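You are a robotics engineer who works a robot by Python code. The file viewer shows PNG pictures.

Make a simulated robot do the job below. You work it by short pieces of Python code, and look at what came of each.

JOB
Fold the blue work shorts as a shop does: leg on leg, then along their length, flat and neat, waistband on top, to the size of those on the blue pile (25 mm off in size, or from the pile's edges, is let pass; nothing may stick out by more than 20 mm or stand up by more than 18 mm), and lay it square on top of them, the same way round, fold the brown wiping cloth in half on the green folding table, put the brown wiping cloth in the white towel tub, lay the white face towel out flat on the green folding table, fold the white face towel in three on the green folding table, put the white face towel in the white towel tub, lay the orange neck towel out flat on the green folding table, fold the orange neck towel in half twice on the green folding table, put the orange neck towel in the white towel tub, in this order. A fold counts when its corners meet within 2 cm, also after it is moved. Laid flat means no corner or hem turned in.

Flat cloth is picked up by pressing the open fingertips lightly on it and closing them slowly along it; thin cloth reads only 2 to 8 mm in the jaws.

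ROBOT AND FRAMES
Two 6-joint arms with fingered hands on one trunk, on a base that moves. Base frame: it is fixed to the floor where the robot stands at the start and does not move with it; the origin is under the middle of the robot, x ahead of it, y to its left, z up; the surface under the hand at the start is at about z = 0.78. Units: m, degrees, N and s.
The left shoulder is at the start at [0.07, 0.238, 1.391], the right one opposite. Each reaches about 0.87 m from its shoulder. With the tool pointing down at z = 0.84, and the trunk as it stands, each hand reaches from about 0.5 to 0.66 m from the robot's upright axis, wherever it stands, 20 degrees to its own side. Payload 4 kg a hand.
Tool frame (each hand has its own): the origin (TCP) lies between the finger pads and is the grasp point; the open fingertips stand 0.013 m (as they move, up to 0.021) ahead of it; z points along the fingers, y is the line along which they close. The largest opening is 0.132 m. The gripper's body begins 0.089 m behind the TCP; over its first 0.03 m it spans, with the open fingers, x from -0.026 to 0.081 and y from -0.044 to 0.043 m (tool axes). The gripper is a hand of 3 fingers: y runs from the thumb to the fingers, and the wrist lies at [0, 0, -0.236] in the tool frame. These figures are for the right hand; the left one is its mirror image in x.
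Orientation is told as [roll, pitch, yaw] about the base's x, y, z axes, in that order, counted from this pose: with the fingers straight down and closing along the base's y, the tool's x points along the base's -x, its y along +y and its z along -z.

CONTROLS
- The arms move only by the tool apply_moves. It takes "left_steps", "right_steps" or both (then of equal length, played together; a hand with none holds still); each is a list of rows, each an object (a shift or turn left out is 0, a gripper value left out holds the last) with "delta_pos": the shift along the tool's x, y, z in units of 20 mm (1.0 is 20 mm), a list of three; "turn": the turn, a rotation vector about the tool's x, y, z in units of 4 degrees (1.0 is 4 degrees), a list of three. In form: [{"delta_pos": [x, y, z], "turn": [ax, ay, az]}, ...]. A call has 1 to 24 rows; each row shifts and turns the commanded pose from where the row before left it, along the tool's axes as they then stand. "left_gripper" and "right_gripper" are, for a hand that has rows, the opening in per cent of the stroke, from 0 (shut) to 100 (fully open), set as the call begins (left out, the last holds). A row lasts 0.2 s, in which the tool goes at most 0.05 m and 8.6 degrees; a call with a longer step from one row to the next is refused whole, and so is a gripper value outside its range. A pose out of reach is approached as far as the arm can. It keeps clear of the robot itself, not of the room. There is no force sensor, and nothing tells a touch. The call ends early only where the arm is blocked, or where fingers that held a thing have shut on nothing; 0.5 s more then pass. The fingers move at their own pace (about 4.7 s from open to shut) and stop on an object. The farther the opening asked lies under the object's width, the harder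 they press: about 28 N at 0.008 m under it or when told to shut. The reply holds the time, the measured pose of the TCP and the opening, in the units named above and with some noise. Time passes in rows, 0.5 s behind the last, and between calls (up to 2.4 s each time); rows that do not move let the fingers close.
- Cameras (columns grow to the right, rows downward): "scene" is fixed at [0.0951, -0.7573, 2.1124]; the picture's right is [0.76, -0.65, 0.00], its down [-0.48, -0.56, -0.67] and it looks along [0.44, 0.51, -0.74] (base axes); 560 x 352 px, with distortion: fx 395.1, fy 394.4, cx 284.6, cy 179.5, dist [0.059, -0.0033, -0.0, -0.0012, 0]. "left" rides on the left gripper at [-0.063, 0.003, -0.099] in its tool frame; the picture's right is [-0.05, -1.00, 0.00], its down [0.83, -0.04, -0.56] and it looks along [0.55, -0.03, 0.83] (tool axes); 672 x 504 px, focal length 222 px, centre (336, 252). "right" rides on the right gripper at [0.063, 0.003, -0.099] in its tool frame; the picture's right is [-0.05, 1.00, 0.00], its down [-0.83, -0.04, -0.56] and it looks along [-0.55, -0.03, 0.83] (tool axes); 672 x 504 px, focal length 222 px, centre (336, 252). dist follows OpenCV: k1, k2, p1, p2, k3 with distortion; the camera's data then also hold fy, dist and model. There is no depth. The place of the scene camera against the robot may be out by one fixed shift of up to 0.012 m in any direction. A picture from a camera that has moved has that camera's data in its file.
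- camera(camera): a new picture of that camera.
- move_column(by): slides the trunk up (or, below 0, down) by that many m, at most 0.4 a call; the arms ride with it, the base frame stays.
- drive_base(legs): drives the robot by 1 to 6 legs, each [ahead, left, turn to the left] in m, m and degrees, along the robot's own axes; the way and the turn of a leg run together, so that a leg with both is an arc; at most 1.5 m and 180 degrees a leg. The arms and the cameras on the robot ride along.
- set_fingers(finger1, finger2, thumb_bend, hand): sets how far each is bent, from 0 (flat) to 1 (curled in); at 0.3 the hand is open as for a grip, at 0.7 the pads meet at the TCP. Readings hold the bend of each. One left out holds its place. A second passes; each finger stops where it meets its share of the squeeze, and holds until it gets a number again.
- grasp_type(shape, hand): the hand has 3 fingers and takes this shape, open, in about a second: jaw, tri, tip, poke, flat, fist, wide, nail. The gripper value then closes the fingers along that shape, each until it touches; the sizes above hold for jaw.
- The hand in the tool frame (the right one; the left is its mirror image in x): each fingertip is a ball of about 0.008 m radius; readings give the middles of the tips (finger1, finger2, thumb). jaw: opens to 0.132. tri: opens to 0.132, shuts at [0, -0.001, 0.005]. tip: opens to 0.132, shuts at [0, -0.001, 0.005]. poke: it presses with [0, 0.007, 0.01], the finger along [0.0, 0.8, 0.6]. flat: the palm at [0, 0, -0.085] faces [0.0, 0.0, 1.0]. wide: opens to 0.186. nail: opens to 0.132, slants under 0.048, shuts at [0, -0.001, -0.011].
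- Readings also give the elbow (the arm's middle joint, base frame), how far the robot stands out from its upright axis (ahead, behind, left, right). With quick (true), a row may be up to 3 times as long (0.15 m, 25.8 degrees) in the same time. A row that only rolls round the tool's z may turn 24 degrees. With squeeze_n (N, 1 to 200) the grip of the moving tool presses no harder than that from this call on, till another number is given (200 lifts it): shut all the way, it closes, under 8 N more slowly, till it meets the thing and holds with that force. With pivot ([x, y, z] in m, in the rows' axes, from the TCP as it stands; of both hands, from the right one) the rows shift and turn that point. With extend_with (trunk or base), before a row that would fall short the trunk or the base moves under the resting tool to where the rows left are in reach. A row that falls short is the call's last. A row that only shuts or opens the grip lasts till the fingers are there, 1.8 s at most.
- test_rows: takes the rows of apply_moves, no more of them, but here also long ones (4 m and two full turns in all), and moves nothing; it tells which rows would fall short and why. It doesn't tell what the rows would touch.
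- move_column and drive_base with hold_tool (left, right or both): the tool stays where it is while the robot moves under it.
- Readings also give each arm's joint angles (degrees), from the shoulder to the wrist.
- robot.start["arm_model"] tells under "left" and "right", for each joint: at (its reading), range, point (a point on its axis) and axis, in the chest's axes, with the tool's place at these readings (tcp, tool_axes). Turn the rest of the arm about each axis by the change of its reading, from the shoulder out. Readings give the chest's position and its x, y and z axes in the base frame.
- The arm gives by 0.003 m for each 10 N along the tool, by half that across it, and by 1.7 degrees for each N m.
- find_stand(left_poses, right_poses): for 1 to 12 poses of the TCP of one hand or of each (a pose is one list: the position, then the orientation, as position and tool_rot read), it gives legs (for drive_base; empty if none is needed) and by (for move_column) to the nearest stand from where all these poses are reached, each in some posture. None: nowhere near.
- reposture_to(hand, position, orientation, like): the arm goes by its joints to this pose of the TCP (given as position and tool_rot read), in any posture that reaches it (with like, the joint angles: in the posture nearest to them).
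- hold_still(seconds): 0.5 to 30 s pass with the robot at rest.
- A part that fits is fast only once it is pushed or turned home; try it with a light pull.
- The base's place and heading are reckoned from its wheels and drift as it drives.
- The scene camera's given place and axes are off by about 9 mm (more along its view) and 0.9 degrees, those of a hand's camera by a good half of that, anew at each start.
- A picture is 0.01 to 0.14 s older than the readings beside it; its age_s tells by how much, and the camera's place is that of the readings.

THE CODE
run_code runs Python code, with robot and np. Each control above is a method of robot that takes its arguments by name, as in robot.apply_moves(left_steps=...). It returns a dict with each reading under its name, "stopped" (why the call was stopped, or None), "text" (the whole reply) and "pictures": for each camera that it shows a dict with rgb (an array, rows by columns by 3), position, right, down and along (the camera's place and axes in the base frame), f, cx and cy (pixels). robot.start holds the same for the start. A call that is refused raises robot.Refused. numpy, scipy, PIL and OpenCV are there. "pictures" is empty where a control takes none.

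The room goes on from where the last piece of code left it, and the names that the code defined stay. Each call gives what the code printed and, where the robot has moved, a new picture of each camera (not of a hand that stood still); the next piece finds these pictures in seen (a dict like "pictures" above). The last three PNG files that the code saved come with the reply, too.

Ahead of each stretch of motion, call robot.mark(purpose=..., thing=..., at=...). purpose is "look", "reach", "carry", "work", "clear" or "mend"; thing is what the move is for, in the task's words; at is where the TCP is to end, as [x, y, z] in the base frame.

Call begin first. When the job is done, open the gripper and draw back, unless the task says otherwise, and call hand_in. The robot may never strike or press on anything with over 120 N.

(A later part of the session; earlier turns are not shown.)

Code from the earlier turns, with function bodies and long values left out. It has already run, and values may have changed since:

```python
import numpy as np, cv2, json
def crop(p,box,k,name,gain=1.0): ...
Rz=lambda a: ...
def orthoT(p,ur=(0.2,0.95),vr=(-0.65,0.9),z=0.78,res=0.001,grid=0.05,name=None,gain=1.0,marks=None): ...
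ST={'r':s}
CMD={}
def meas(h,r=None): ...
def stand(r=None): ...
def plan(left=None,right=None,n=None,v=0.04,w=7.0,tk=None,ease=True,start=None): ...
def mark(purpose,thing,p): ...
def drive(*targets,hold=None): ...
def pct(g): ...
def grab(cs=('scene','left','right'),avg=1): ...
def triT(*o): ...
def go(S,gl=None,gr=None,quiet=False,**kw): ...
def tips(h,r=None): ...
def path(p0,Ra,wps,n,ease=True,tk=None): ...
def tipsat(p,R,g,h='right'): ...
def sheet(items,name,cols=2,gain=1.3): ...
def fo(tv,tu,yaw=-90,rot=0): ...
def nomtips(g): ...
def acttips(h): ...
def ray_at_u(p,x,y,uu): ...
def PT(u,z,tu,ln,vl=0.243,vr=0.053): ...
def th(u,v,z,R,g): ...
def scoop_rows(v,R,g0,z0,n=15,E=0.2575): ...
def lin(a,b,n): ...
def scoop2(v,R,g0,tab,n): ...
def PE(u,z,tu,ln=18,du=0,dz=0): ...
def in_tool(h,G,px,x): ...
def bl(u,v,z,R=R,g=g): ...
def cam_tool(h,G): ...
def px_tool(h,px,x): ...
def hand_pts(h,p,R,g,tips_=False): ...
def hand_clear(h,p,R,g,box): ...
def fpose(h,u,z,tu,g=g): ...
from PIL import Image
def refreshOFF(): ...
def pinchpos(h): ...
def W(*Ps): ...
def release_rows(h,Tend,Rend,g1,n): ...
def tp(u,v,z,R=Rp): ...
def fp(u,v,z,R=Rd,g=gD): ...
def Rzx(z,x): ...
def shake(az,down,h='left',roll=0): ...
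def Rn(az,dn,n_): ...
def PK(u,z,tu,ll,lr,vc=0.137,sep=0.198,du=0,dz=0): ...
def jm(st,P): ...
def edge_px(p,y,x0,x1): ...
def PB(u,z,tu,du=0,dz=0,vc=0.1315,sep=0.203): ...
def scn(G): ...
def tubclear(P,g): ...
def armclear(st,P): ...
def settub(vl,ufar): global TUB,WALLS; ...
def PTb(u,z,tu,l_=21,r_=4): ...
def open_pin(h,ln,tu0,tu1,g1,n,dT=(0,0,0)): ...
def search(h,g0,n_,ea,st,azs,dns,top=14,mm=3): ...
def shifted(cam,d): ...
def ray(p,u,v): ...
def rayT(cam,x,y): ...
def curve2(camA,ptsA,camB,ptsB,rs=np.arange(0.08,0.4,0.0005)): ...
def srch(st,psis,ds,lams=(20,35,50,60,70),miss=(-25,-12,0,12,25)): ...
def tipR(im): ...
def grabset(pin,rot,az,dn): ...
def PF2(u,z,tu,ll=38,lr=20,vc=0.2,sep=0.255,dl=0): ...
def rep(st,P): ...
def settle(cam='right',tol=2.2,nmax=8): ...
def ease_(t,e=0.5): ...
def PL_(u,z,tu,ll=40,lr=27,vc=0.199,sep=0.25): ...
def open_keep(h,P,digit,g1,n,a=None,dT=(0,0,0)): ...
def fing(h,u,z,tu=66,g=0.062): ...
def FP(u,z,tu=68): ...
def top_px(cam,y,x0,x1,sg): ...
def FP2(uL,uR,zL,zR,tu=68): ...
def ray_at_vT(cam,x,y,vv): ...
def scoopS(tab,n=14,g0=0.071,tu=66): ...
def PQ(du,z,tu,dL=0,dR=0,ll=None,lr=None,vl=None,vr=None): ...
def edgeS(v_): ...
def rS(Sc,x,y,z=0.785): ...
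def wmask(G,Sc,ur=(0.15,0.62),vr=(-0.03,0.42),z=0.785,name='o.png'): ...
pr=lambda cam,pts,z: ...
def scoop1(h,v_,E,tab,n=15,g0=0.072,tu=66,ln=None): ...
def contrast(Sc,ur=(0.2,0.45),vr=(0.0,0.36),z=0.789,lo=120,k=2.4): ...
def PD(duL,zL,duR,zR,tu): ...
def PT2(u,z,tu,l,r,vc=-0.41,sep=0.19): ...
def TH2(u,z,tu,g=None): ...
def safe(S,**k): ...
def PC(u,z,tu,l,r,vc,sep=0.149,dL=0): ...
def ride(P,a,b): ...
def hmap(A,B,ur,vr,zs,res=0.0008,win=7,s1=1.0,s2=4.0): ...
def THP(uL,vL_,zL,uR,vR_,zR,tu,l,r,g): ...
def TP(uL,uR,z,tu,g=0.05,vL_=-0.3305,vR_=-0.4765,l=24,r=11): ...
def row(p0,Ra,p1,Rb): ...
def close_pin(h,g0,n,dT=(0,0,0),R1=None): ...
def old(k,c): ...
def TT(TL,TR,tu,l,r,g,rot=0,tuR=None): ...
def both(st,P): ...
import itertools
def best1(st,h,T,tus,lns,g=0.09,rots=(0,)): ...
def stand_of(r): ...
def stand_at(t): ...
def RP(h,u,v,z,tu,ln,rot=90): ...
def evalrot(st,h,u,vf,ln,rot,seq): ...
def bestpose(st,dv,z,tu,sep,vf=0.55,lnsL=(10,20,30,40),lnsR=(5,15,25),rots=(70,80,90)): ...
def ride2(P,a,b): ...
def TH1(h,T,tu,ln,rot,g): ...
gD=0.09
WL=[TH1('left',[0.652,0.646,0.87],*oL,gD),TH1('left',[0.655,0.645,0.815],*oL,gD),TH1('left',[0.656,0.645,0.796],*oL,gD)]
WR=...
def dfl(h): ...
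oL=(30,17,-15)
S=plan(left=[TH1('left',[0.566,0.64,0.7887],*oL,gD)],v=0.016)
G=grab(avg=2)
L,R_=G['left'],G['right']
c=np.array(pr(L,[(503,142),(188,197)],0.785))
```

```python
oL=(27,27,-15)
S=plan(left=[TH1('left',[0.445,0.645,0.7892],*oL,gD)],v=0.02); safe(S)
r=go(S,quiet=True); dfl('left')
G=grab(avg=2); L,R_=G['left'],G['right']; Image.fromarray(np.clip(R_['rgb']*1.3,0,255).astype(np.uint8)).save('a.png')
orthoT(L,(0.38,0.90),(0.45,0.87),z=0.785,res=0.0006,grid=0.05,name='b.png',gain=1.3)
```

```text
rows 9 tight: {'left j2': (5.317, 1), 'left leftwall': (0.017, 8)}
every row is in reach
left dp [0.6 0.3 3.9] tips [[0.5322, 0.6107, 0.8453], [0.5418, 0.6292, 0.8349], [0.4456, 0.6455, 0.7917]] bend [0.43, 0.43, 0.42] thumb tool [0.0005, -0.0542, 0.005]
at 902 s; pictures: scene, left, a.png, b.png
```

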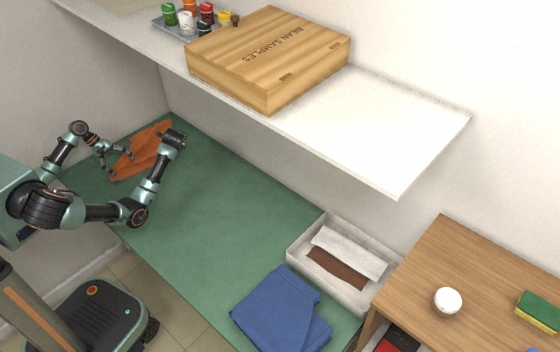

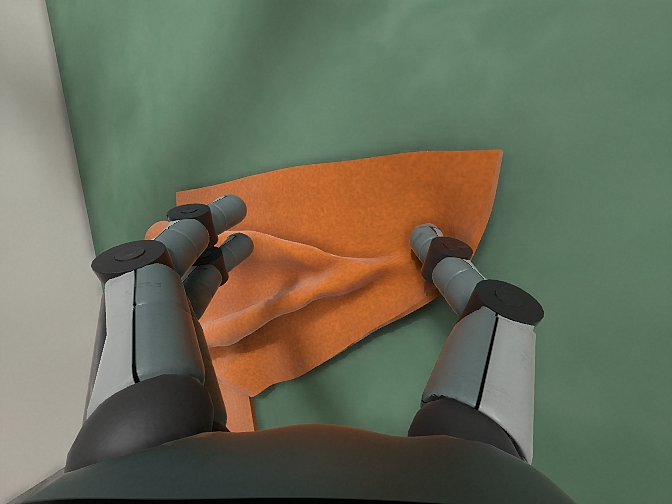

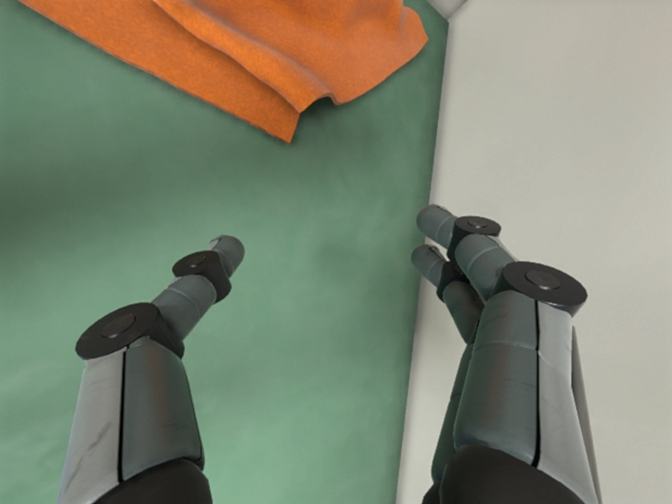

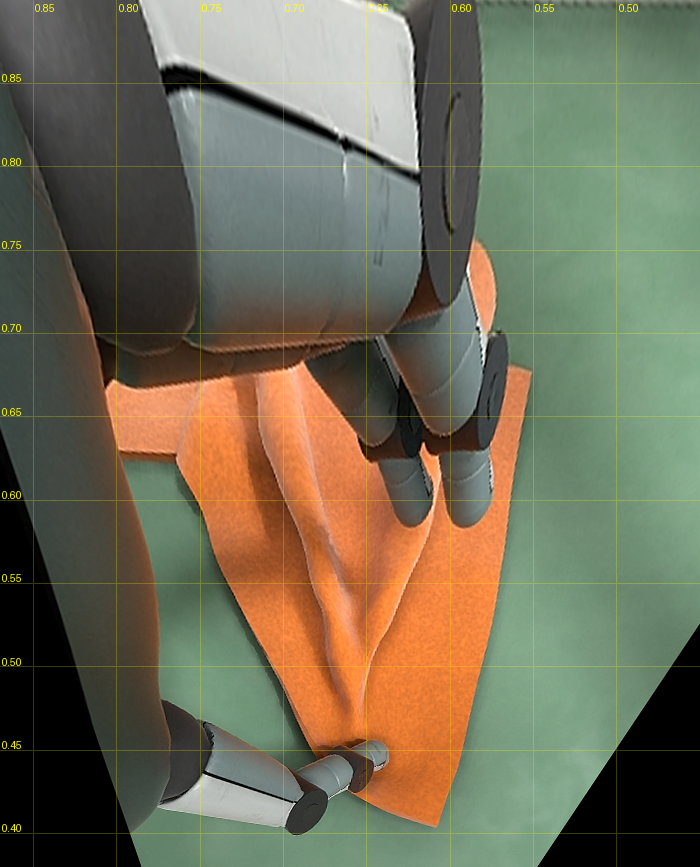

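```python
print(pr(R_,[(290,143),(299,113),(200,40),(160,78)],0.785))
cN=np.array([0.445,0.645]); cF=np.array([0.634,0.585]); rad=np.linalg.norm(cF-cN); a0=np.degrees(np.arctan2(*(cF-cN)[::-1])); print(rad,a0)
oR=(31,33,8)
W1=[TH1('right',[0.632,0.53,0.85],*oR,gD),TH1('right',[0.634,0.578,0.812],*oR,gD),TH1('right',[*cF,0.797],*oR,gD)]
S1=plan(right=W1,v=0.03); Pp=TH1('right',[*cF,0.7885],*oR,gD)
S={'right':S1['right']+path(*W1[-1],[Pp],2,ease=False)}
safe(S); print(tipsat(*Pp,gD).round(3))
Wa=[TH1('right',[*(cN+(rad-0.002)*np.array([np.cos(np.radians(a)),np.sin(np.radians(a))])),0.789],31-4*k,33,8+4*k,gD) for k,a in zip(np.linspace(0.2,1,5),np.linspace(a0,-88,6)[1:])]
for P in Wa: print(both(stand(),{'left':CMD['left'],'right':P}),rep(stand(),{'right':P}))
mark('reach','orange neck towel',Pp[0])
r=go(S,quiet=True); dfl('right')
G=grab(avg=2); L,R_=G['left'],G['right']
```

```text
[[0.673, 0.553], [0.679, 0.589], [0.58, 0.618], [0.555, 0.57]]
0.19829523443592892 -17.612577842923844
rows 11 tight: {'right j2': (2.603, 8)}
every row is in reach
[[0.72  0.608 0.848]
 [0.729 0.589 0.837]
 [0.634 0.585 0.788]]
(4.2, 'lleftwall', 0.017) r:[33, -10, 68, 23, -72, -5] m4
(5.3, 'lleftwall', 0.017) r:[27, -7, 80, 26, -78, -5] m5
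(5.6, 'lleftwall', 0.017) r:[20, -4, 91, 29, -83, -4] m5
(6.9, 'lleftwall', 0.017) r:[12, -3, 101, 30, -87, -3] m6
(6.1, 'lleftwall', 0.017) r:[5, -4, 110, 30, -90, -3] m6
right dp [-0.6 -0.3  3.6] tips [[0.7199, 0.6075, 0.8511], [0.7294, 0.5886, 0.8394], [0.6334, 0.5856, 0.7925]] bend [0.43, 0.43, 0.43] thumb tool [0.0007, -0.0532, 0.0045]
at 904 s; pictures: scene, right
```

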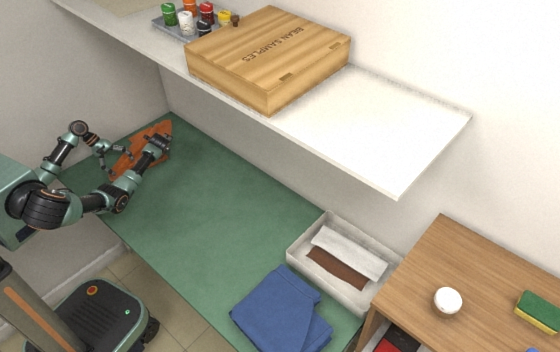

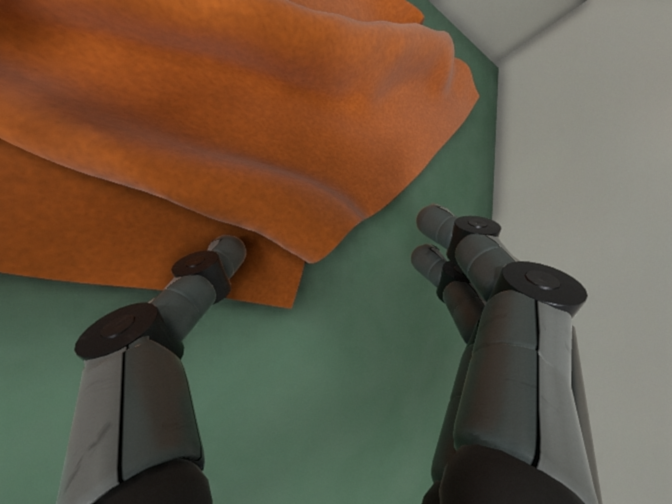

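```python
WLs=[];WRs=[]
for k,a in zip(np.linspace(0.2,1,5),np.linspace(a0,-91,6)[1:]):
    c=cN+k*np.array([0.015,-0.025])
    WLs.append(TH1('left',[*c,0.7892],27,27+3*k,-15,gD))
    WRs.append(TH1('right',[*(c+(rad-0.002)*np.array([np.cos(np.radians(a)),np.sin(np.radians(a))])),0.789],31-4*k,33,8+4*k,gD))
S=plan(left=WLs,right=WRs,v=0.022); safe(S)
mark('work','orange neck towel',WRs[-1][0])
r=go(S,quiet=True); dfl('left'); dfl('right')
G=grab(avg=2); L,R_=G['left'],G['right']; crop(G['scene'],(60,100,220,220),6,'a.png',gain=1.2)
```

```text
rows 16 tight: {'left j2': (4.588, 15), 'left leftwall': (0.017, 0), 'right j2': (3.244, 0)}
every row is in reach
left dp [-1.5  1.7  3. ] tips [[0.5452, 0.5874, 0.8444], [0.555, 0.6053, 0.833], [0.4585, 0.6218, 0.7922]] bend [0.43, 0.43, 0.43] thumb tool [0.0002, -0.0535, 0.0044]
right dp [2.5 0.6 3.6] tips [[0.5473, 0.4537, 0.846], [0.5574, 0.4355, 0.8338], [0.4592, 0.4242, 0.7922]] bend [0.43, 0.43, 0.42] thumb tool [-0.0003, -0.0536, 0.0039]
at 908 s; pictures: scene, right, left, a.png
```

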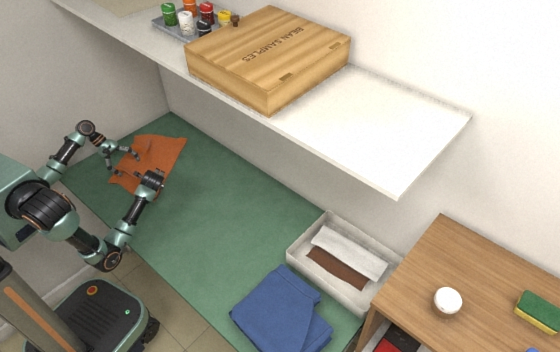

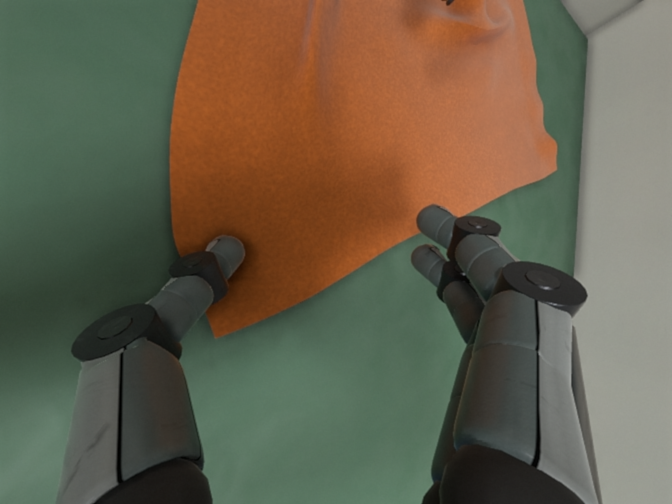

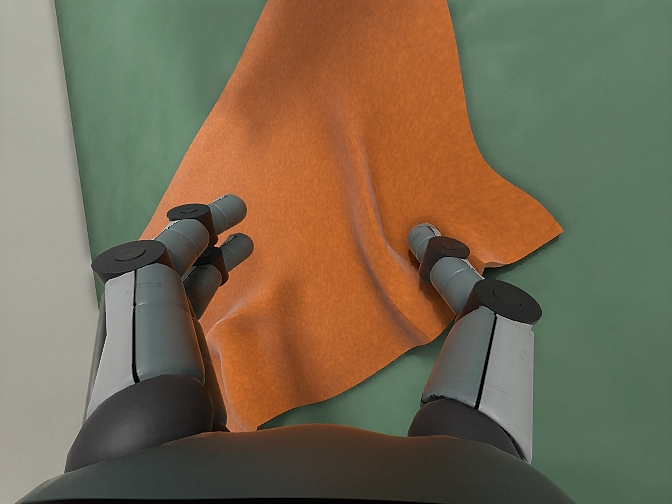

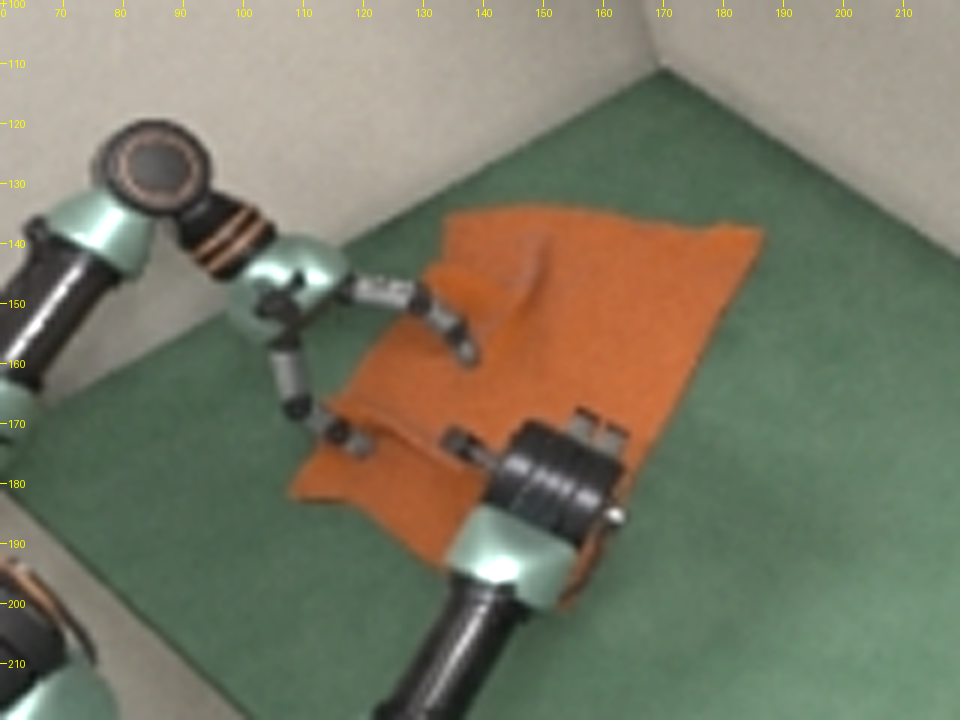

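```python
a=orthoT(L,(0.34,0.90),(0.32,0.86),z=0.785,res=0.0008,grid=0.05); b=orthoT(R_,(0.34,0.90),(0.32,0.86),z=0.785,res=0.0008,grid=0.05)
sheet([a,b],'a.png',gain=1.3)
Sc=scn(G); print('scene',pr(Sc,[(107.5,182),(133.5,135.5),(187,138),(154,201)],0.785))
print(pr(L,[(564,231)],0.785),pr(R_,[(215,337),(557,170)],0.785))
```

```text
scene [[0.385, 0.625], [0.65, 0.807], [0.813, 0.589], [0.451, 0.376]]
[[0.399, 0.632]] [[0.458, 0.378], [0.825, 0.592]]
at 908 s; pictures: a.png
```

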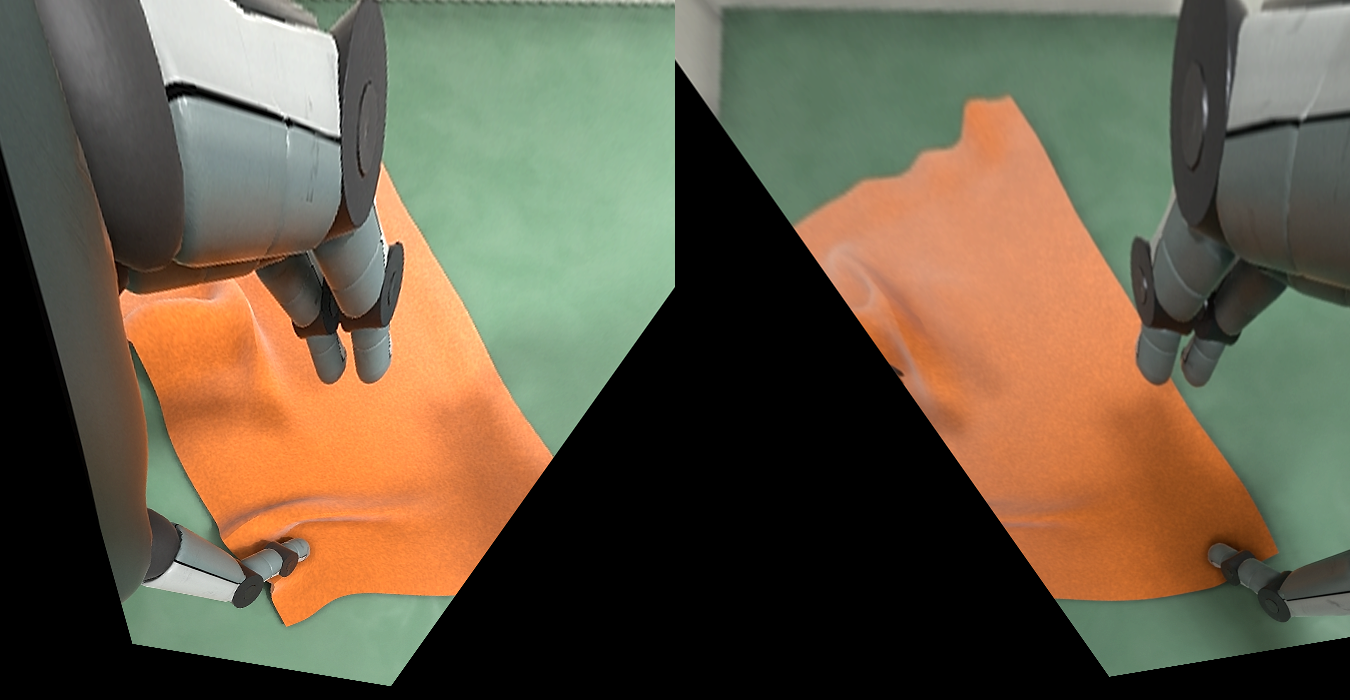

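```python
st0=stand(); TLn,TRn=tips('left')[2],tips('right')[2]; cen=(TLn+TRn)[:2]/2
dh=16.0; cen1=np.array([0.356,0.52]); b1=cen1-(Rz(dh)@np.r_[cen-st0[:2],0])[:2]; tgt=np.r_[b1,st0[2]+dh,st0[3]]
for k in(0.5,1):
    st=st0+(tgt-st0)*k; P=ride2({h:CMD[h] for h in CMD},st0,st); print(st.round(3),both(st,P),[tipsat(*P[h],gD)[2].round(3).tolist() for h in P])
C0={h:CMD[h] for h in CMD}
mark('work','orange neck towel',P['left'][0])
r=drive(tgt[:3]); dfl('left'); dfl('right')
G=grab(avg=2); L,R_=G['left'],G['right']; crop(G['scene'],(60,100,220,240),6,'a.png',gain=1.2)
```

```text
[-0.058  0.383 19.1    1.199] (4.5, 'lleftwall', 0.036) [[0.4, 0.619, 0.789], [0.424, 0.424, 0.789]]
[-0.09   0.316 27.1    1.199] (4.5, 'lleftwall', 0.047) [[0.33, 0.614, 0.789], [0.381, 0.424, 0.789]]
legs [[-0.105, -0.106, 16.0]] took 2.0
left at [0.3779 0.6177 0.8202] off cmd mm [0. 0. 0.] gap 0.0902 bend [0.43, 0.43, 0.42] q [21.5, -6.0, 0.0, 90.2, 33.2, -99.7, -22.1]
right at [0.427  0.4438 0.8208] off cmd mm [0. 0. 0.] gap 0.0922 bend [0.43, 0.43, 0.42] q [5.6, 3.7, 0.0, 111.1, 36.7, -89.9, -0.1]
stand [-0.088  0.318 27.1    1.199] clock 910.0 stopped None
left dp [0. 0. 0.] tips [[0.4246, 0.6061, 0.8451], [0.429, 0.6259, 0.8335], [0.3303, 0.6143, 0.7926]] bend [0.43, 0.43, 0.42] thumb tool [-0.0002, -0.0549, 0.0042]
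right dp [0. 0. 0.] tips [[0.4617, 0.4771, 0.8464], [0.4766, 0.4623, 0.8343], [0.3821, 0.4221, 0.7923]] bend [0.43, 0.43, 0.42] thumb tool [0.0004, -0.0573, 0.0038]
at 910 s; pictures: scene, right, left, a.png
```

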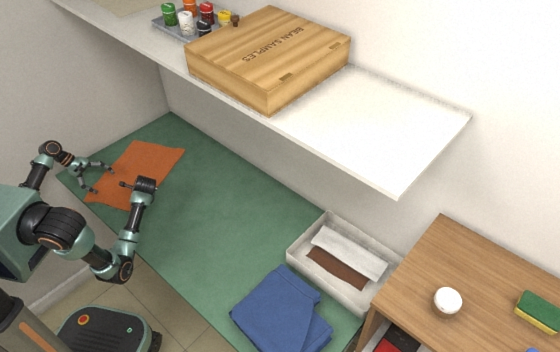

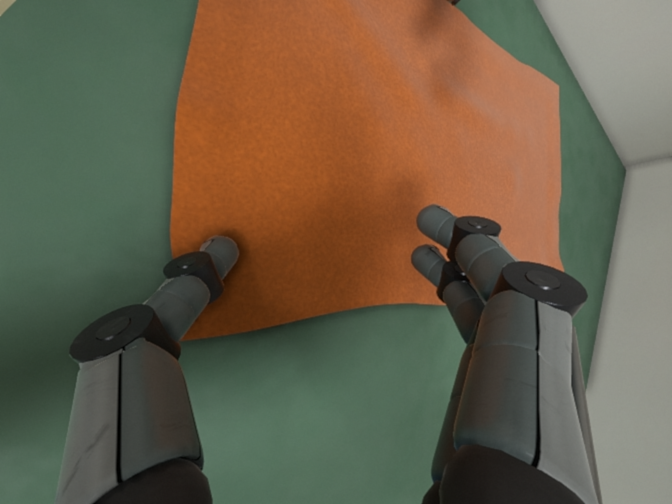

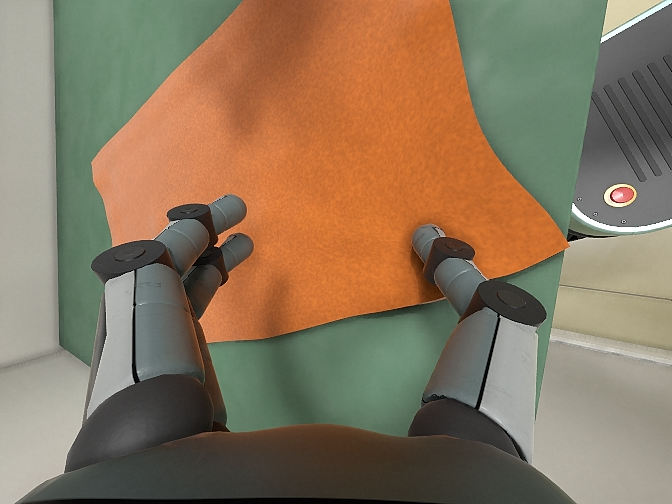

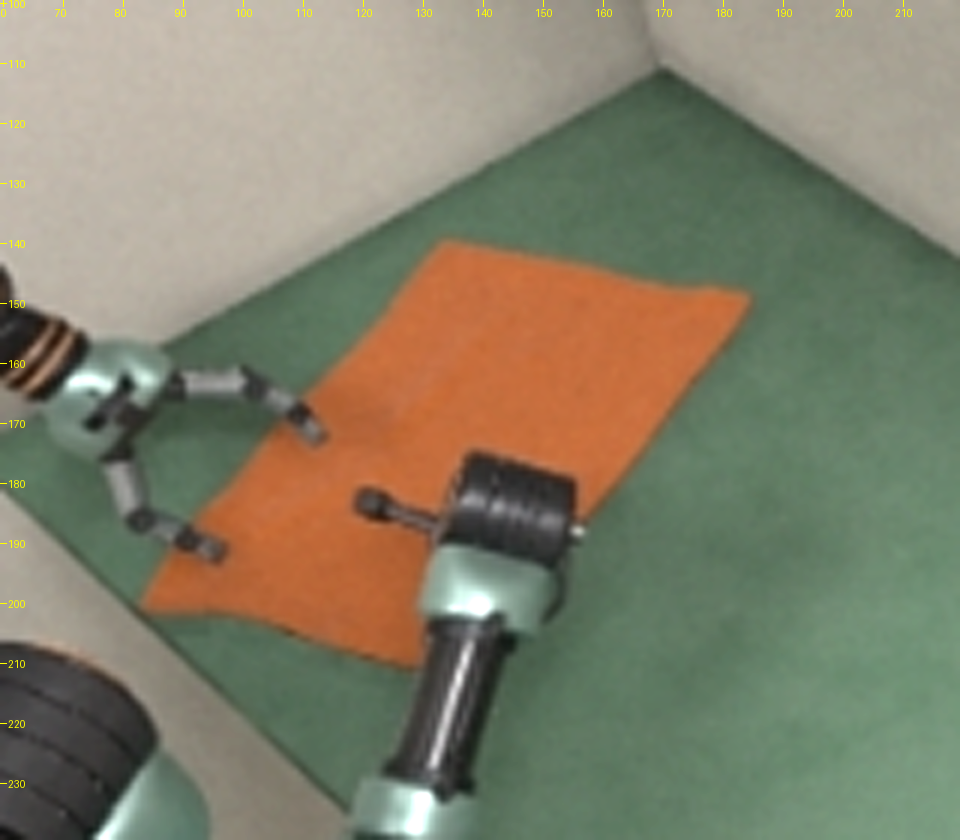

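```python
S=plan(left=[(CMD['left'][0]+[0,0,0.02],CMD['left'][1]),(CMD['left'][0]+[0.035,0.015,0.10],CMD['left'][1])],right=[(CMD['right'][0]+[0,0,0.02],CMD['right'][1]),(CMD['right'][0]+[0.05,0.025,0.10],CMD['right'][1])],v=0.03); safe(S)
mark('clear','orange neck towel',S['left'][-1][0])
r=go(S,quiet=True)
G=grab(avg=3); L,R_=G['left'],G['right']; Sc=scn(G)
a=orthoT(L,(0.22,0.82),(0.32,0.86),z=0.785,res=0.0008,grid=0.05); b=orthoT(R_,(0.22,0.82),(0.32,0.86),z=0.785,res=0.0008,grid=0.05)
sheet([a,b],'a.png',gain=1.3); crop(G['scene'],(60,100,220,240),6,'b.png',gain=1.2)
```

```text
rows 6 tight: {'left j2': (4.706, 0), 'left leftwall': (0.03, 5), 'left j5': (7.071, 5)}
every row is in reach
at 912 s; pictures: scene, right, left, a.png, b.png
```

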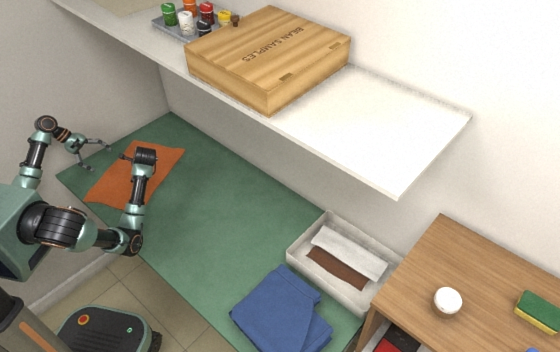

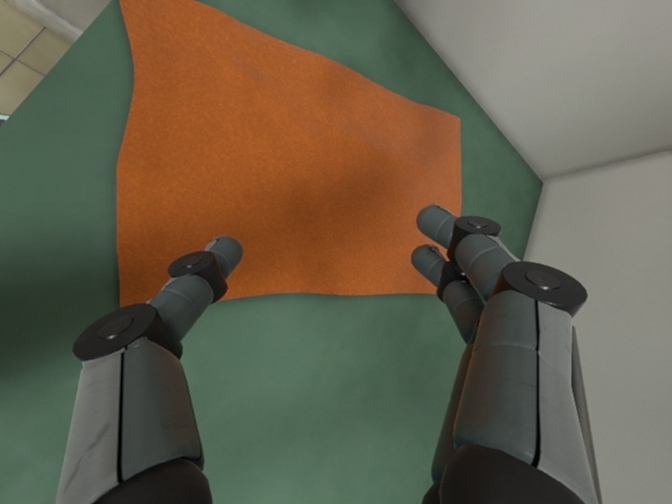

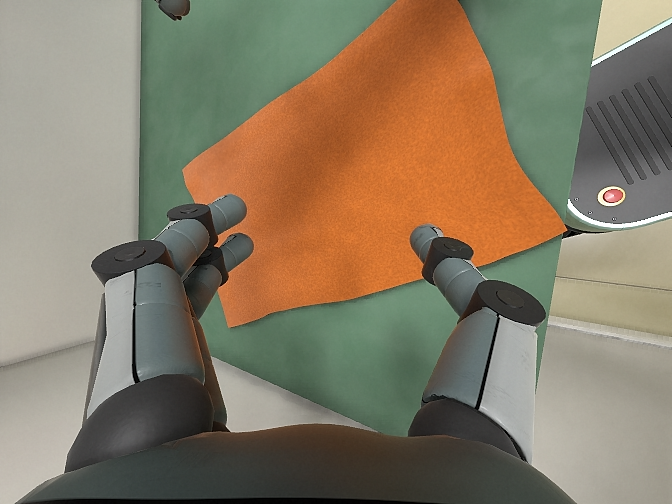

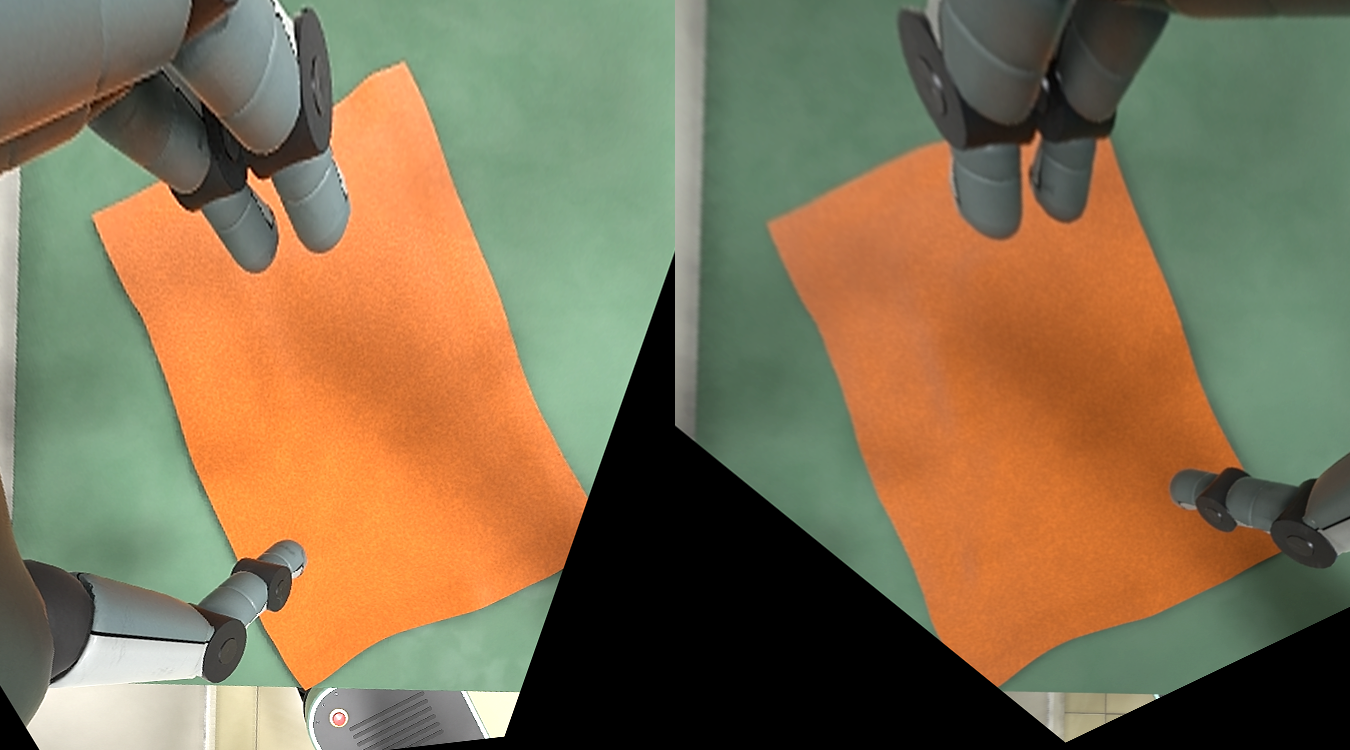

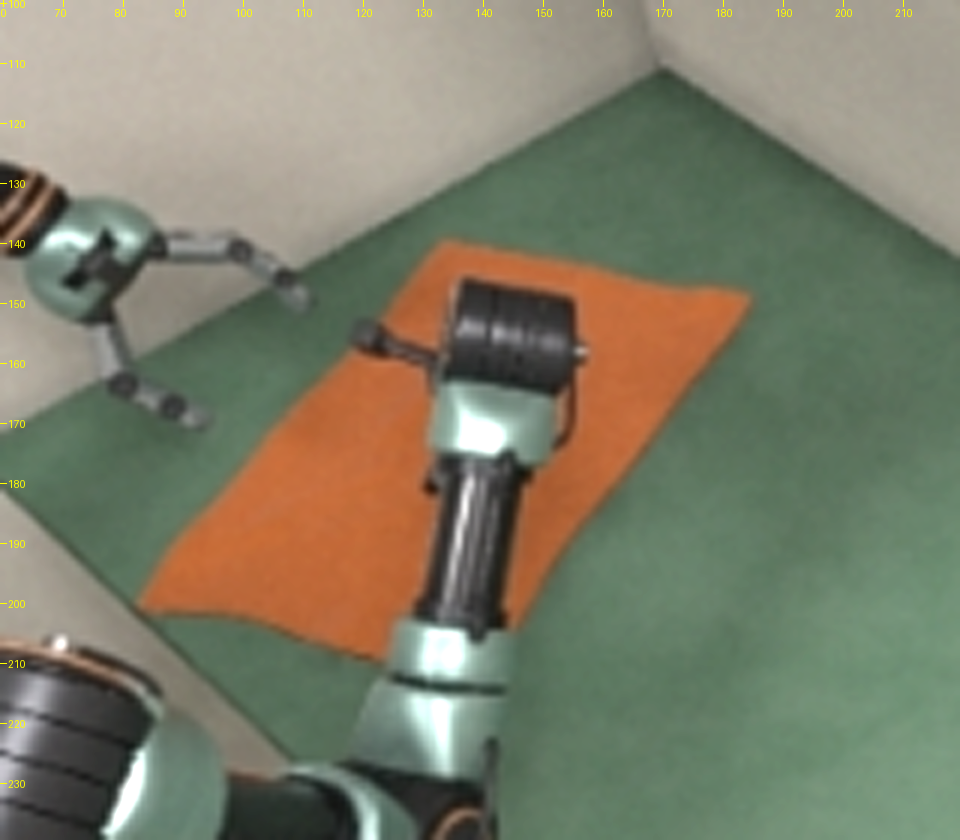

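```python
print('A,C,D',pr(L,[(565,233),(182,169),(229,327)],0.785),'B',pr(scn(G),[(124,209.5)],0.785),'edge',pr(L,[(602,0),(583,120),(556,270),(540,375)],0.781))
for st2 in ([-0.27,0.42,7,1.2],[-0.25,0.43,7,1.2],[-0.26,0.40,10,1.2]):
    st2=np.array(st2,float); print(st2)
    for h,T,lns,rots in (('right',[0.43,0.43,0.789],(25,33),(0,10)),('right',[0.28,0.41,0.789],(25,33),(0,10)),('left',[0.334,0.601,0.789],(20,27),(0,-10)),('left',[0.28,0.605,0.789],(20,27),(0,-10))): print('  ',h,T,best1(st2,h,T,(27,35),lns,rots=rots))
    for l,r_ in((30,30),(33,33)):
        P={'left':th(0.268,0.612,0.724,fo(-l,66),0.074),'right':th(0.268,0.395,0.724,fo(r_,66),0.074)}; print('  scoop',both(st2,P),rep(st2,P))
def bestpose2(st,dv,z,tu,sep=0.22,vf=0.55,uL=0.262,rots=(80,90)):
    b=(-1,)
    cand={}
    for h,u,lns in(('left',uL,(20,30,40)),('right',uL+sep,(10,20,30,40))):
        cand[h]=sorted([(round(min(x[0]/300,x[2]),3),ln,rot,x) for ln in lns for rot in rots for x in [both(st,{h:RP(h,u,vf+dv,z,tu,ln,rot)})] if x],reverse=True)
        if not cand[h]: return (-1,)
    return (min(cand['left'][0][0],cand['right'][0][0]),cand['left'][0],cand['right'][0])
for pose in [(-0.045,0.803,0),(-0.23,0.97,28),(0,1.18,45)]:
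    out=[]
    for hd,dvb,tz in itertools.product((58,66,74),(-0.48,-0.54,-0.60,-0.66,-0.72),(1.2,1.28)):
        st=np.array([0.145,0.55+dvb,hd,tz]); b=bestpose2(st,*pose); out.append((b[0],[dvb,hd,tz],b[1:]))
    out.sort(key=lambda x:-x[0]); print(pose); print(*out[:6],sep='\n')
```

```text
A,C,D [[0.269, 0.619], [0.77, 0.537], [0.646, 0.786]] B [[0.343, 0.432]] edge [[0.265, 0.442], [0.266, 0.529], [0.27, 0.649], [0.271, 0.742]]
[-0.27  0.42  7.    1.2 ]
   right [0.43, 0.43, 0.789] (0.046, 35, 33, 10, (13.8, 'rtable', 0.114))
   right [0.28, 0.41, 0.789] (0.016, 27, 33, 10, (4.9, 'rtable', 0.118))
   left [0.334, 0.601, 0.789] (-0.041, 27, 20, 0, (-12.4, 'lleftwall', 0.107))
   left [0.28, 0.605, 0.789] (-0.07, 27, 20, 0, (-20.9, 'lleftwall', 0.107))
  scoop (-0.3, 'lleftwall', 0.048) l:[-2, 5, 92, 64, -43, -54] m14 r:[-12, -10, 101, 42, -33, -45] m0
  scoop (2.1, 'lleftwall', 0.037) l:[-1, 6, 90, 69, -46, -57] m15 r:[-11, -8, 100, 48, -35, -47] m2
[-0.25  0.43  7.    1.2 ]
   right [0.43, 0.43, 0.789] (0.05, 27, 33, 10, (15.0, 'rtable', 0.118))
   right [0.28, 0.41, 0.789] (0.019, 27, 33, 10, (5.8, 'rtable', 0.118))
   left [0.334, 0.601, 0.789] (-0.055, 27, 20, 0, (-16.6, 'lleftwall', 0.097))
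   left [0.28, 0.605, 0.789] (-0.083, 27, 20, -10, (-24.9, 'lleftwall', 0.097))
  scoop (-0.1, 'lleftwall', 0.048) l:[-6, 4, 96, 63, -43, -54] m13 r:[-16, -9, 105, 44, -33, -46] m0
  scoop (2.5, 'lleftwall', 0.037) l:[-5, 5, 94, 67, -45, -56] m15 r:[-15, -7, 104, 49, -35, -48] m2
[-0.26  0.4  10.    1.2 ]
   right [0.43, 0.43, 0.789] (0.052, 27, 33, 10, (15.7, 'rtable', 0.118))
   right [0.28, 0.41, 0.789] (0.018, 27, 33, 10, (5.4, 'rtable', 0.118))
   left [0.334, 0.601, 0.789] (-0.046, 27, 20, 0, (-13.9, 'lleftwall', 0.125))
   left [0.28, 0.605, 0.789] (-0.074, 27, 20, -10, (-22.1, 'lleftwall', 0.125))
  scoop (-2.3, 'lleftwall', 0.048) l:[-1, 5, 91, 66, -46, -56] m14 r:[-15, -11, 104, 40, -31, -43] m-2
  scoop (1.0, 'lleftwall', 0.037) l:[0, 6, 89, 70, -48, -59] m15 r:[-15, -9, 103, 45, -32, -45] m1
(-0.045, 0.803, 0)
(0.039, [-0.48, 58, 1.28], ((0.062, 40, 80, (18.6, 'ltable', 0.137)), (0.039, 40, 80, (11.8, 'rtable', 0.112))))
(0.038, [-0.54, 66, 1.2], ((0.038, 40, 80, (11.5, 'ltable', 0.137)), (0.039, 40, 80, (11.7, 'rtable', 0.112))))
(0.037, [-0.54, 66, 1.28], ((0.037, 40, 80, (11.2, 'ltable', 0.137)), (0.05, 30, 80, (14.9, 'rtable', 0.129))))
(0.037, [-0.6, 66, 1.2], ((0.051, 40, 80, (15.4, 'ltable', 0.137)), (0.037, 20, 80, (11.0, 'rtable', 0.142))))
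(0.027, [-0.54, 58, 1.2], ((0.072, 40, 80, (21.7, 'ltable', 0.138)), (0.027, 30, 80, (8.1, 'rtable', 0.129))))
(0.022, [-0.48, 66, 1.28], ((0.022, 40, 80, (6.7, 'lchest', 0.134)), (0.051, 40, 80, (15.4, 'rtable', 0.112))))
(-0.23, 0.97, 28)
(0.023, [-0.72, 58, 1.28], ((0.023, 40, 80, (7.0, 'lchest', 0.126)), (0.037, 40, 90, (11.1, 'rshelf', 0.175))))
(0.015, [-0.72, 66, 1.28], ((0.015, 40, 80, (4.6, 'lchest', 0.107)), (0.056, 40, 80, (16.8, 'rtable', 0.165))))
(0.012, [-0.72, 58, 1.2], ((0.012, 40, 80, (3.6, 'lchest', 0.144)), (0.024, 40, 80, (7.2, 'rtable', 0.128))))
(0.012, [-0.72, 66, 1.2], ((0.012, 40, 80, (3.6, 'lchest', 0.124)), (0.031, 40, 80, (9.2, 'rtable', 0.109))))
(0.005, [-0.66, 58, 1.28], ((0.005, 40, 80, (1.5, 'lchest', 0.058)), (0.034, 40, 80, (10.2, 'rtable', 0.155))))
(-0.008, [-0.66, 58, 1.2], ((-0.008, 40, 80, (-2.5, 'lchest', 0.076)), (0.008, 40, 80, (2.5, 'rtable', 0.098))))
(0, 1.18, 45)
(0.064, [-0.72, 74, 1.2], ((0.064, 40, 80, (19.3, 'lleftwall', 0.276)), (0.075, 30, 80, (22.4, 'rshelf', 0.079))))
(0.063, [-0.66, 66, 1.28], ((0.069, 40, 80, (20.7, 'lchest', 0.26)), (0.063, 40, 80, (19.0, 'rshelf', 0.096))))
(0.057, [-0.72, 74, 1.28], ((0.057, 40, 80, (17.2, 'lleftwall', 0.276)), (0.079, 30, 80, (23.8, 'rshelf', 0.079))))
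(0.048, [-0.72, 66, 1.28], ((0.088, 40, 80, (26.4, 'lleftwall', 0.276)), (0.048, 30, 80, (14.5, 'rshelf', 0.079))))
(0.047, [-0.6, 66, 1.28], ((0.047, 40, 80, (14.1, 'lchest', 0.211)), (0.064, 40, 80, (19.1, 'rshelf', 0.096))))
(0.044, [-0.66, 74, 1.2], ((0.044, 40, 80, (13.2, 'ltable', 0.267)), (0.065, 40, 80, (19.5, 'rshelf', 0.097))))
at 912 s; pictures: none, as the robot has not moved
```

```python
tgt=np.array([-0.27,0.44,6,1.2]); st0=stand()
for k in(0.33,0.66,1):
    st=st0+(tgt-st0)*k; P=ride2({h:CMD[h] for h in CMD},st0,st); print(st.round(3),both(st,P),[tipsat(*P[h],gD)[2].round(3).tolist() for h in P])
for l,r_ in((33,30),(36,28)):
    P={'left':th(0.268,0.595,0.724,fo(-l,66),0.074),'right':th(0.268,0.378,0.724,fo(r_,66),0.074)}; print('  scoop',both(tgt,P),rep(tgt,P))
mark('reach','orange neck towel',[0.33,0.60,0.83])
r=drive(tgt[:3])
G=grab(avg=3); L,R_=G['left'],G['right']; Sc=scn(G)
crop(G['scene'],(60,100,220,240),6,'b.png',gain=1.2)
```

```text
[-0.147  0.36  20.137  1.199] (6.9, 'lleftwall', 0.043) [[0.34, 0.612, 0.894], [0.387, 0.424, 0.894]]
[-0.208  0.399 13.174  1.2  ] (6.9, 'lleftwall', 0.061) [[0.307, 0.591, 0.894], [0.33, 0.398, 0.894]]
[-0.27  0.44  6.    1.2 ] (6.9, 'lleftwall', 0.085) [[0.264, 0.566, 0.894], [0.263, 0.372, 0.894]]
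  scoop (5.8, 'lleftwall', 0.054) l:[-3, 1, 92, 63, -45, -56] m11 r:[-12, -4, 102, 47, -33, -43] m5
  scoop (4.2, 'lleftwall', 0.044) l:[-1, 3, 90, 67, -47, -58] m12 r:[-13, -6, 103, 43, -32, -41] m4
legs [[-0.142, 0.168, -21.1]] took 2.3
left at [0.3149 0.5545 0.9181] off cmd mm [0. 0. 0.] gap 0.0899 bend [0.43, 0.43, 0.43] q [34.7, -6.2, 0.0, 88.5, 34.9, -108.4, -14.4]
right at [0.3161 0.3788 0.9195] off cmd mm [0. 0. 0.] gap 0.0915 bend [0.43, 0.43, 0.42] q [23.0, 3.4, 0.0, 107.6, 37.6, -101.5, 7.4]
stand [-0.264  0.439  6.2    1.199] clock 914.7 stopped None
at 915 s; pictures: scene, right, left, b.png
```

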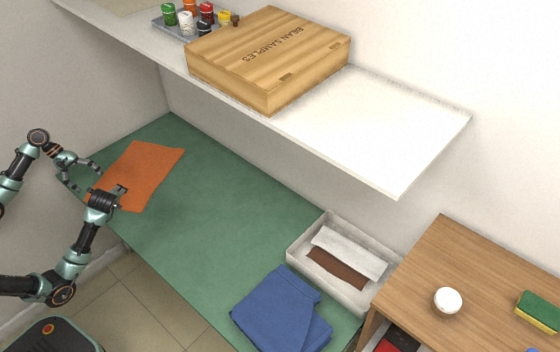

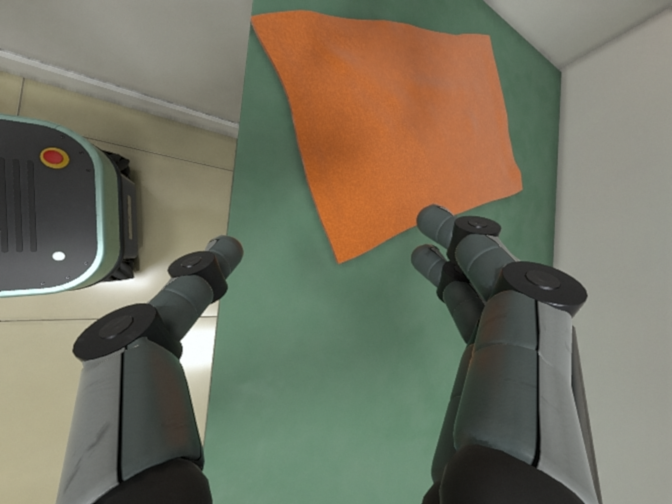

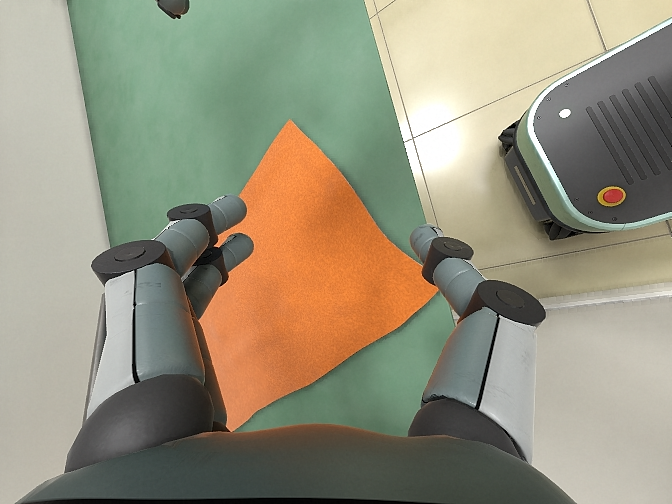

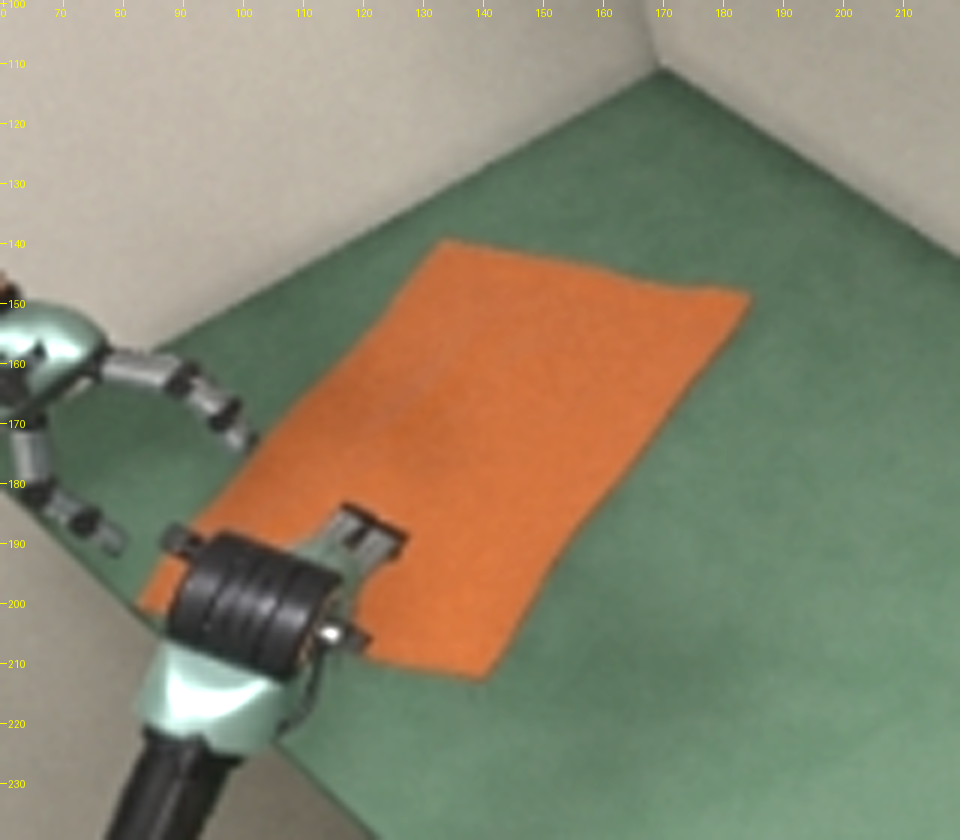

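```python
cz=0.785
print('L: B,A,mid',pr(L,[(291,120),(440,290),(385,235),(400,325)],cz),'edge',pr(L,[(366,0),(390,90),(420,200),(455,320)],0.781))
print('R: B,A,C,D',pr(R_,[(338,264),(251,17),(522,189),(489,36),(400,232),(300,160)],cz),'edge',pr(R_,[(253,0),(240,120),(229,220),(216,340),(205,440)],0.781))
print(triT((L,291,120),(R_,338,264)),triT((L,440,290),(R_,251,17)))
```

```text
L: B,A,mid [[0.387, 0.373], [0.277, 0.618], [0.313, 0.55], [0.325, 0.646]] edge [[0.263, 0.298], [0.266, 0.404], [0.27, 0.526], [0.272, 0.65]]
R: B,A,C,D [[0.384, 0.37], [0.268, 0.614], [0.765, 0.537], [0.645, 0.783], [0.474, 0.419], [0.329, 0.482]] edge [[0.269, 0.636], [0.266, 0.509], [0.264, 0.407], [0.262, 0.29], [0.26, 0.197]]
(array([0.3873, 0.3704, 0.7815]), array([0.0012, 0.0012])) (array([0.2724, 0.6185, 0.7807]), array([0.0044, 0.0044]))
at 915 s; pictures: none, as the robot has not moved
```

```python
cL0,cR0=np.array([0.341,0.610]),np.array([0.427,0.431]); cL1,cR1=np.array([0.284,0.598]),np.array([0.278,0.402])
oL0,oR0=(30,27,-8),(33,33,12); oL1,oR1=(30,30,-14),(30,33,4)
mix=lambda a,b,k:tuple(np.array(a,float)*(1-k)+np.array(b,float)*k)
S1=plan(left=[TH1('left',[0.33,0.605,0.835],*oL0,gD),TH1('left',[*cL0,0.798],*oL0,gD)],right=[TH1('right',[0.405,0.424,0.835],*oR0,gD),TH1('right',[*cR0,0.798],*oR0,gD)],v=0.032)
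P2={'left':TH1('left',[*cL0,0.7892],*oL0,gD),'right':TH1('right',[*cR0,0.789],*oR0,gD)}
S2=plan(**W(P2),start={h:S1[h][-1] for h in S1},n=2,ease=False)
WL=[];WR=[]
for k in(0.33,0.66,1):
    a=cL0+(cL1-cL0)*k; b=cR0+(cR1-cR0)*k; d=(b-a)/np.linalg.norm(b-a); b=a+d*(0.1986-0.0025*k)
    WL.append(TH1('left',[*a,0.7892],*mix(oL0,oL1,k),gD)); WR.append(TH1('right',[*b,0.789],*mix(oR0,oR1,k),gD))
S3=plan(left=WL,right=WR,start=P2,v=0.022)
S={h:S1[h]+S2[h]+[P2[h]]+S3[h] for h in S1}; safe(S)
mark('reach','orange neck towel',P2['right'][0])
n1=len(S1['left'])+3
r=go({h:S[h][:n1] for h in S},quiet=True); dfl('left'); dfl('right')
mark('work','orange neck towel',WR[-1][0])
r=go(S3,quiet=True); dfl('left'); dfl('right')
G=grab(avg=3); L,R_=G['left'],G['right']; Sc=scn(G)
crop(G['scene'],(50,120,210,260),6,'b.png',gain=1.2)
```

```text
rows 21 tight: {'left j2': (9.337, 0), 'left j5': (8.342, 0), 'right j2': (6.82, 20)}
every row is in reach
left dp [-0.8  0.7  3.3] tips [[0.4276, 0.5873, 0.8491], [0.4354, 0.6067, 0.8389], [0.34, 0.6112, 0.7926]] bend [0.43, 0.43, 0.43] thumb tool [0.0002, -0.0536, 0.004]
right dp [-0.6  0.1  3.2] tips [[0.5089, 0.4593, 0.8546], [0.5201, 0.4412, 0.8431], [0.4273, 0.4316, 0.7926]] bend [0.43, 0.43, 0.42] thumb tool [0.0, -0.0525, 0.0043]
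left dp [2.  0.6 3.6] tips [[0.3704, 0.5668, 0.8502], [0.3805, 0.5846, 0.8391], [0.2851, 0.5984, 0.793]] bend [0.43, 0.43, 0.43] thumb tool [-0.0007, -0.0542, 0.0037]
right dp [2.3 0.4 3.7] tips [[0.3688, 0.4192, 0.8508], [0.377, 0.3997, 0.8391], [0.2802, 0.4032, 0.7922]] bend [0.43, 0.43, 0.43] thumb tool [0.0007, -0.0538, 0.0046]
at 920 s; pictures: scene, right, left, b.png
```

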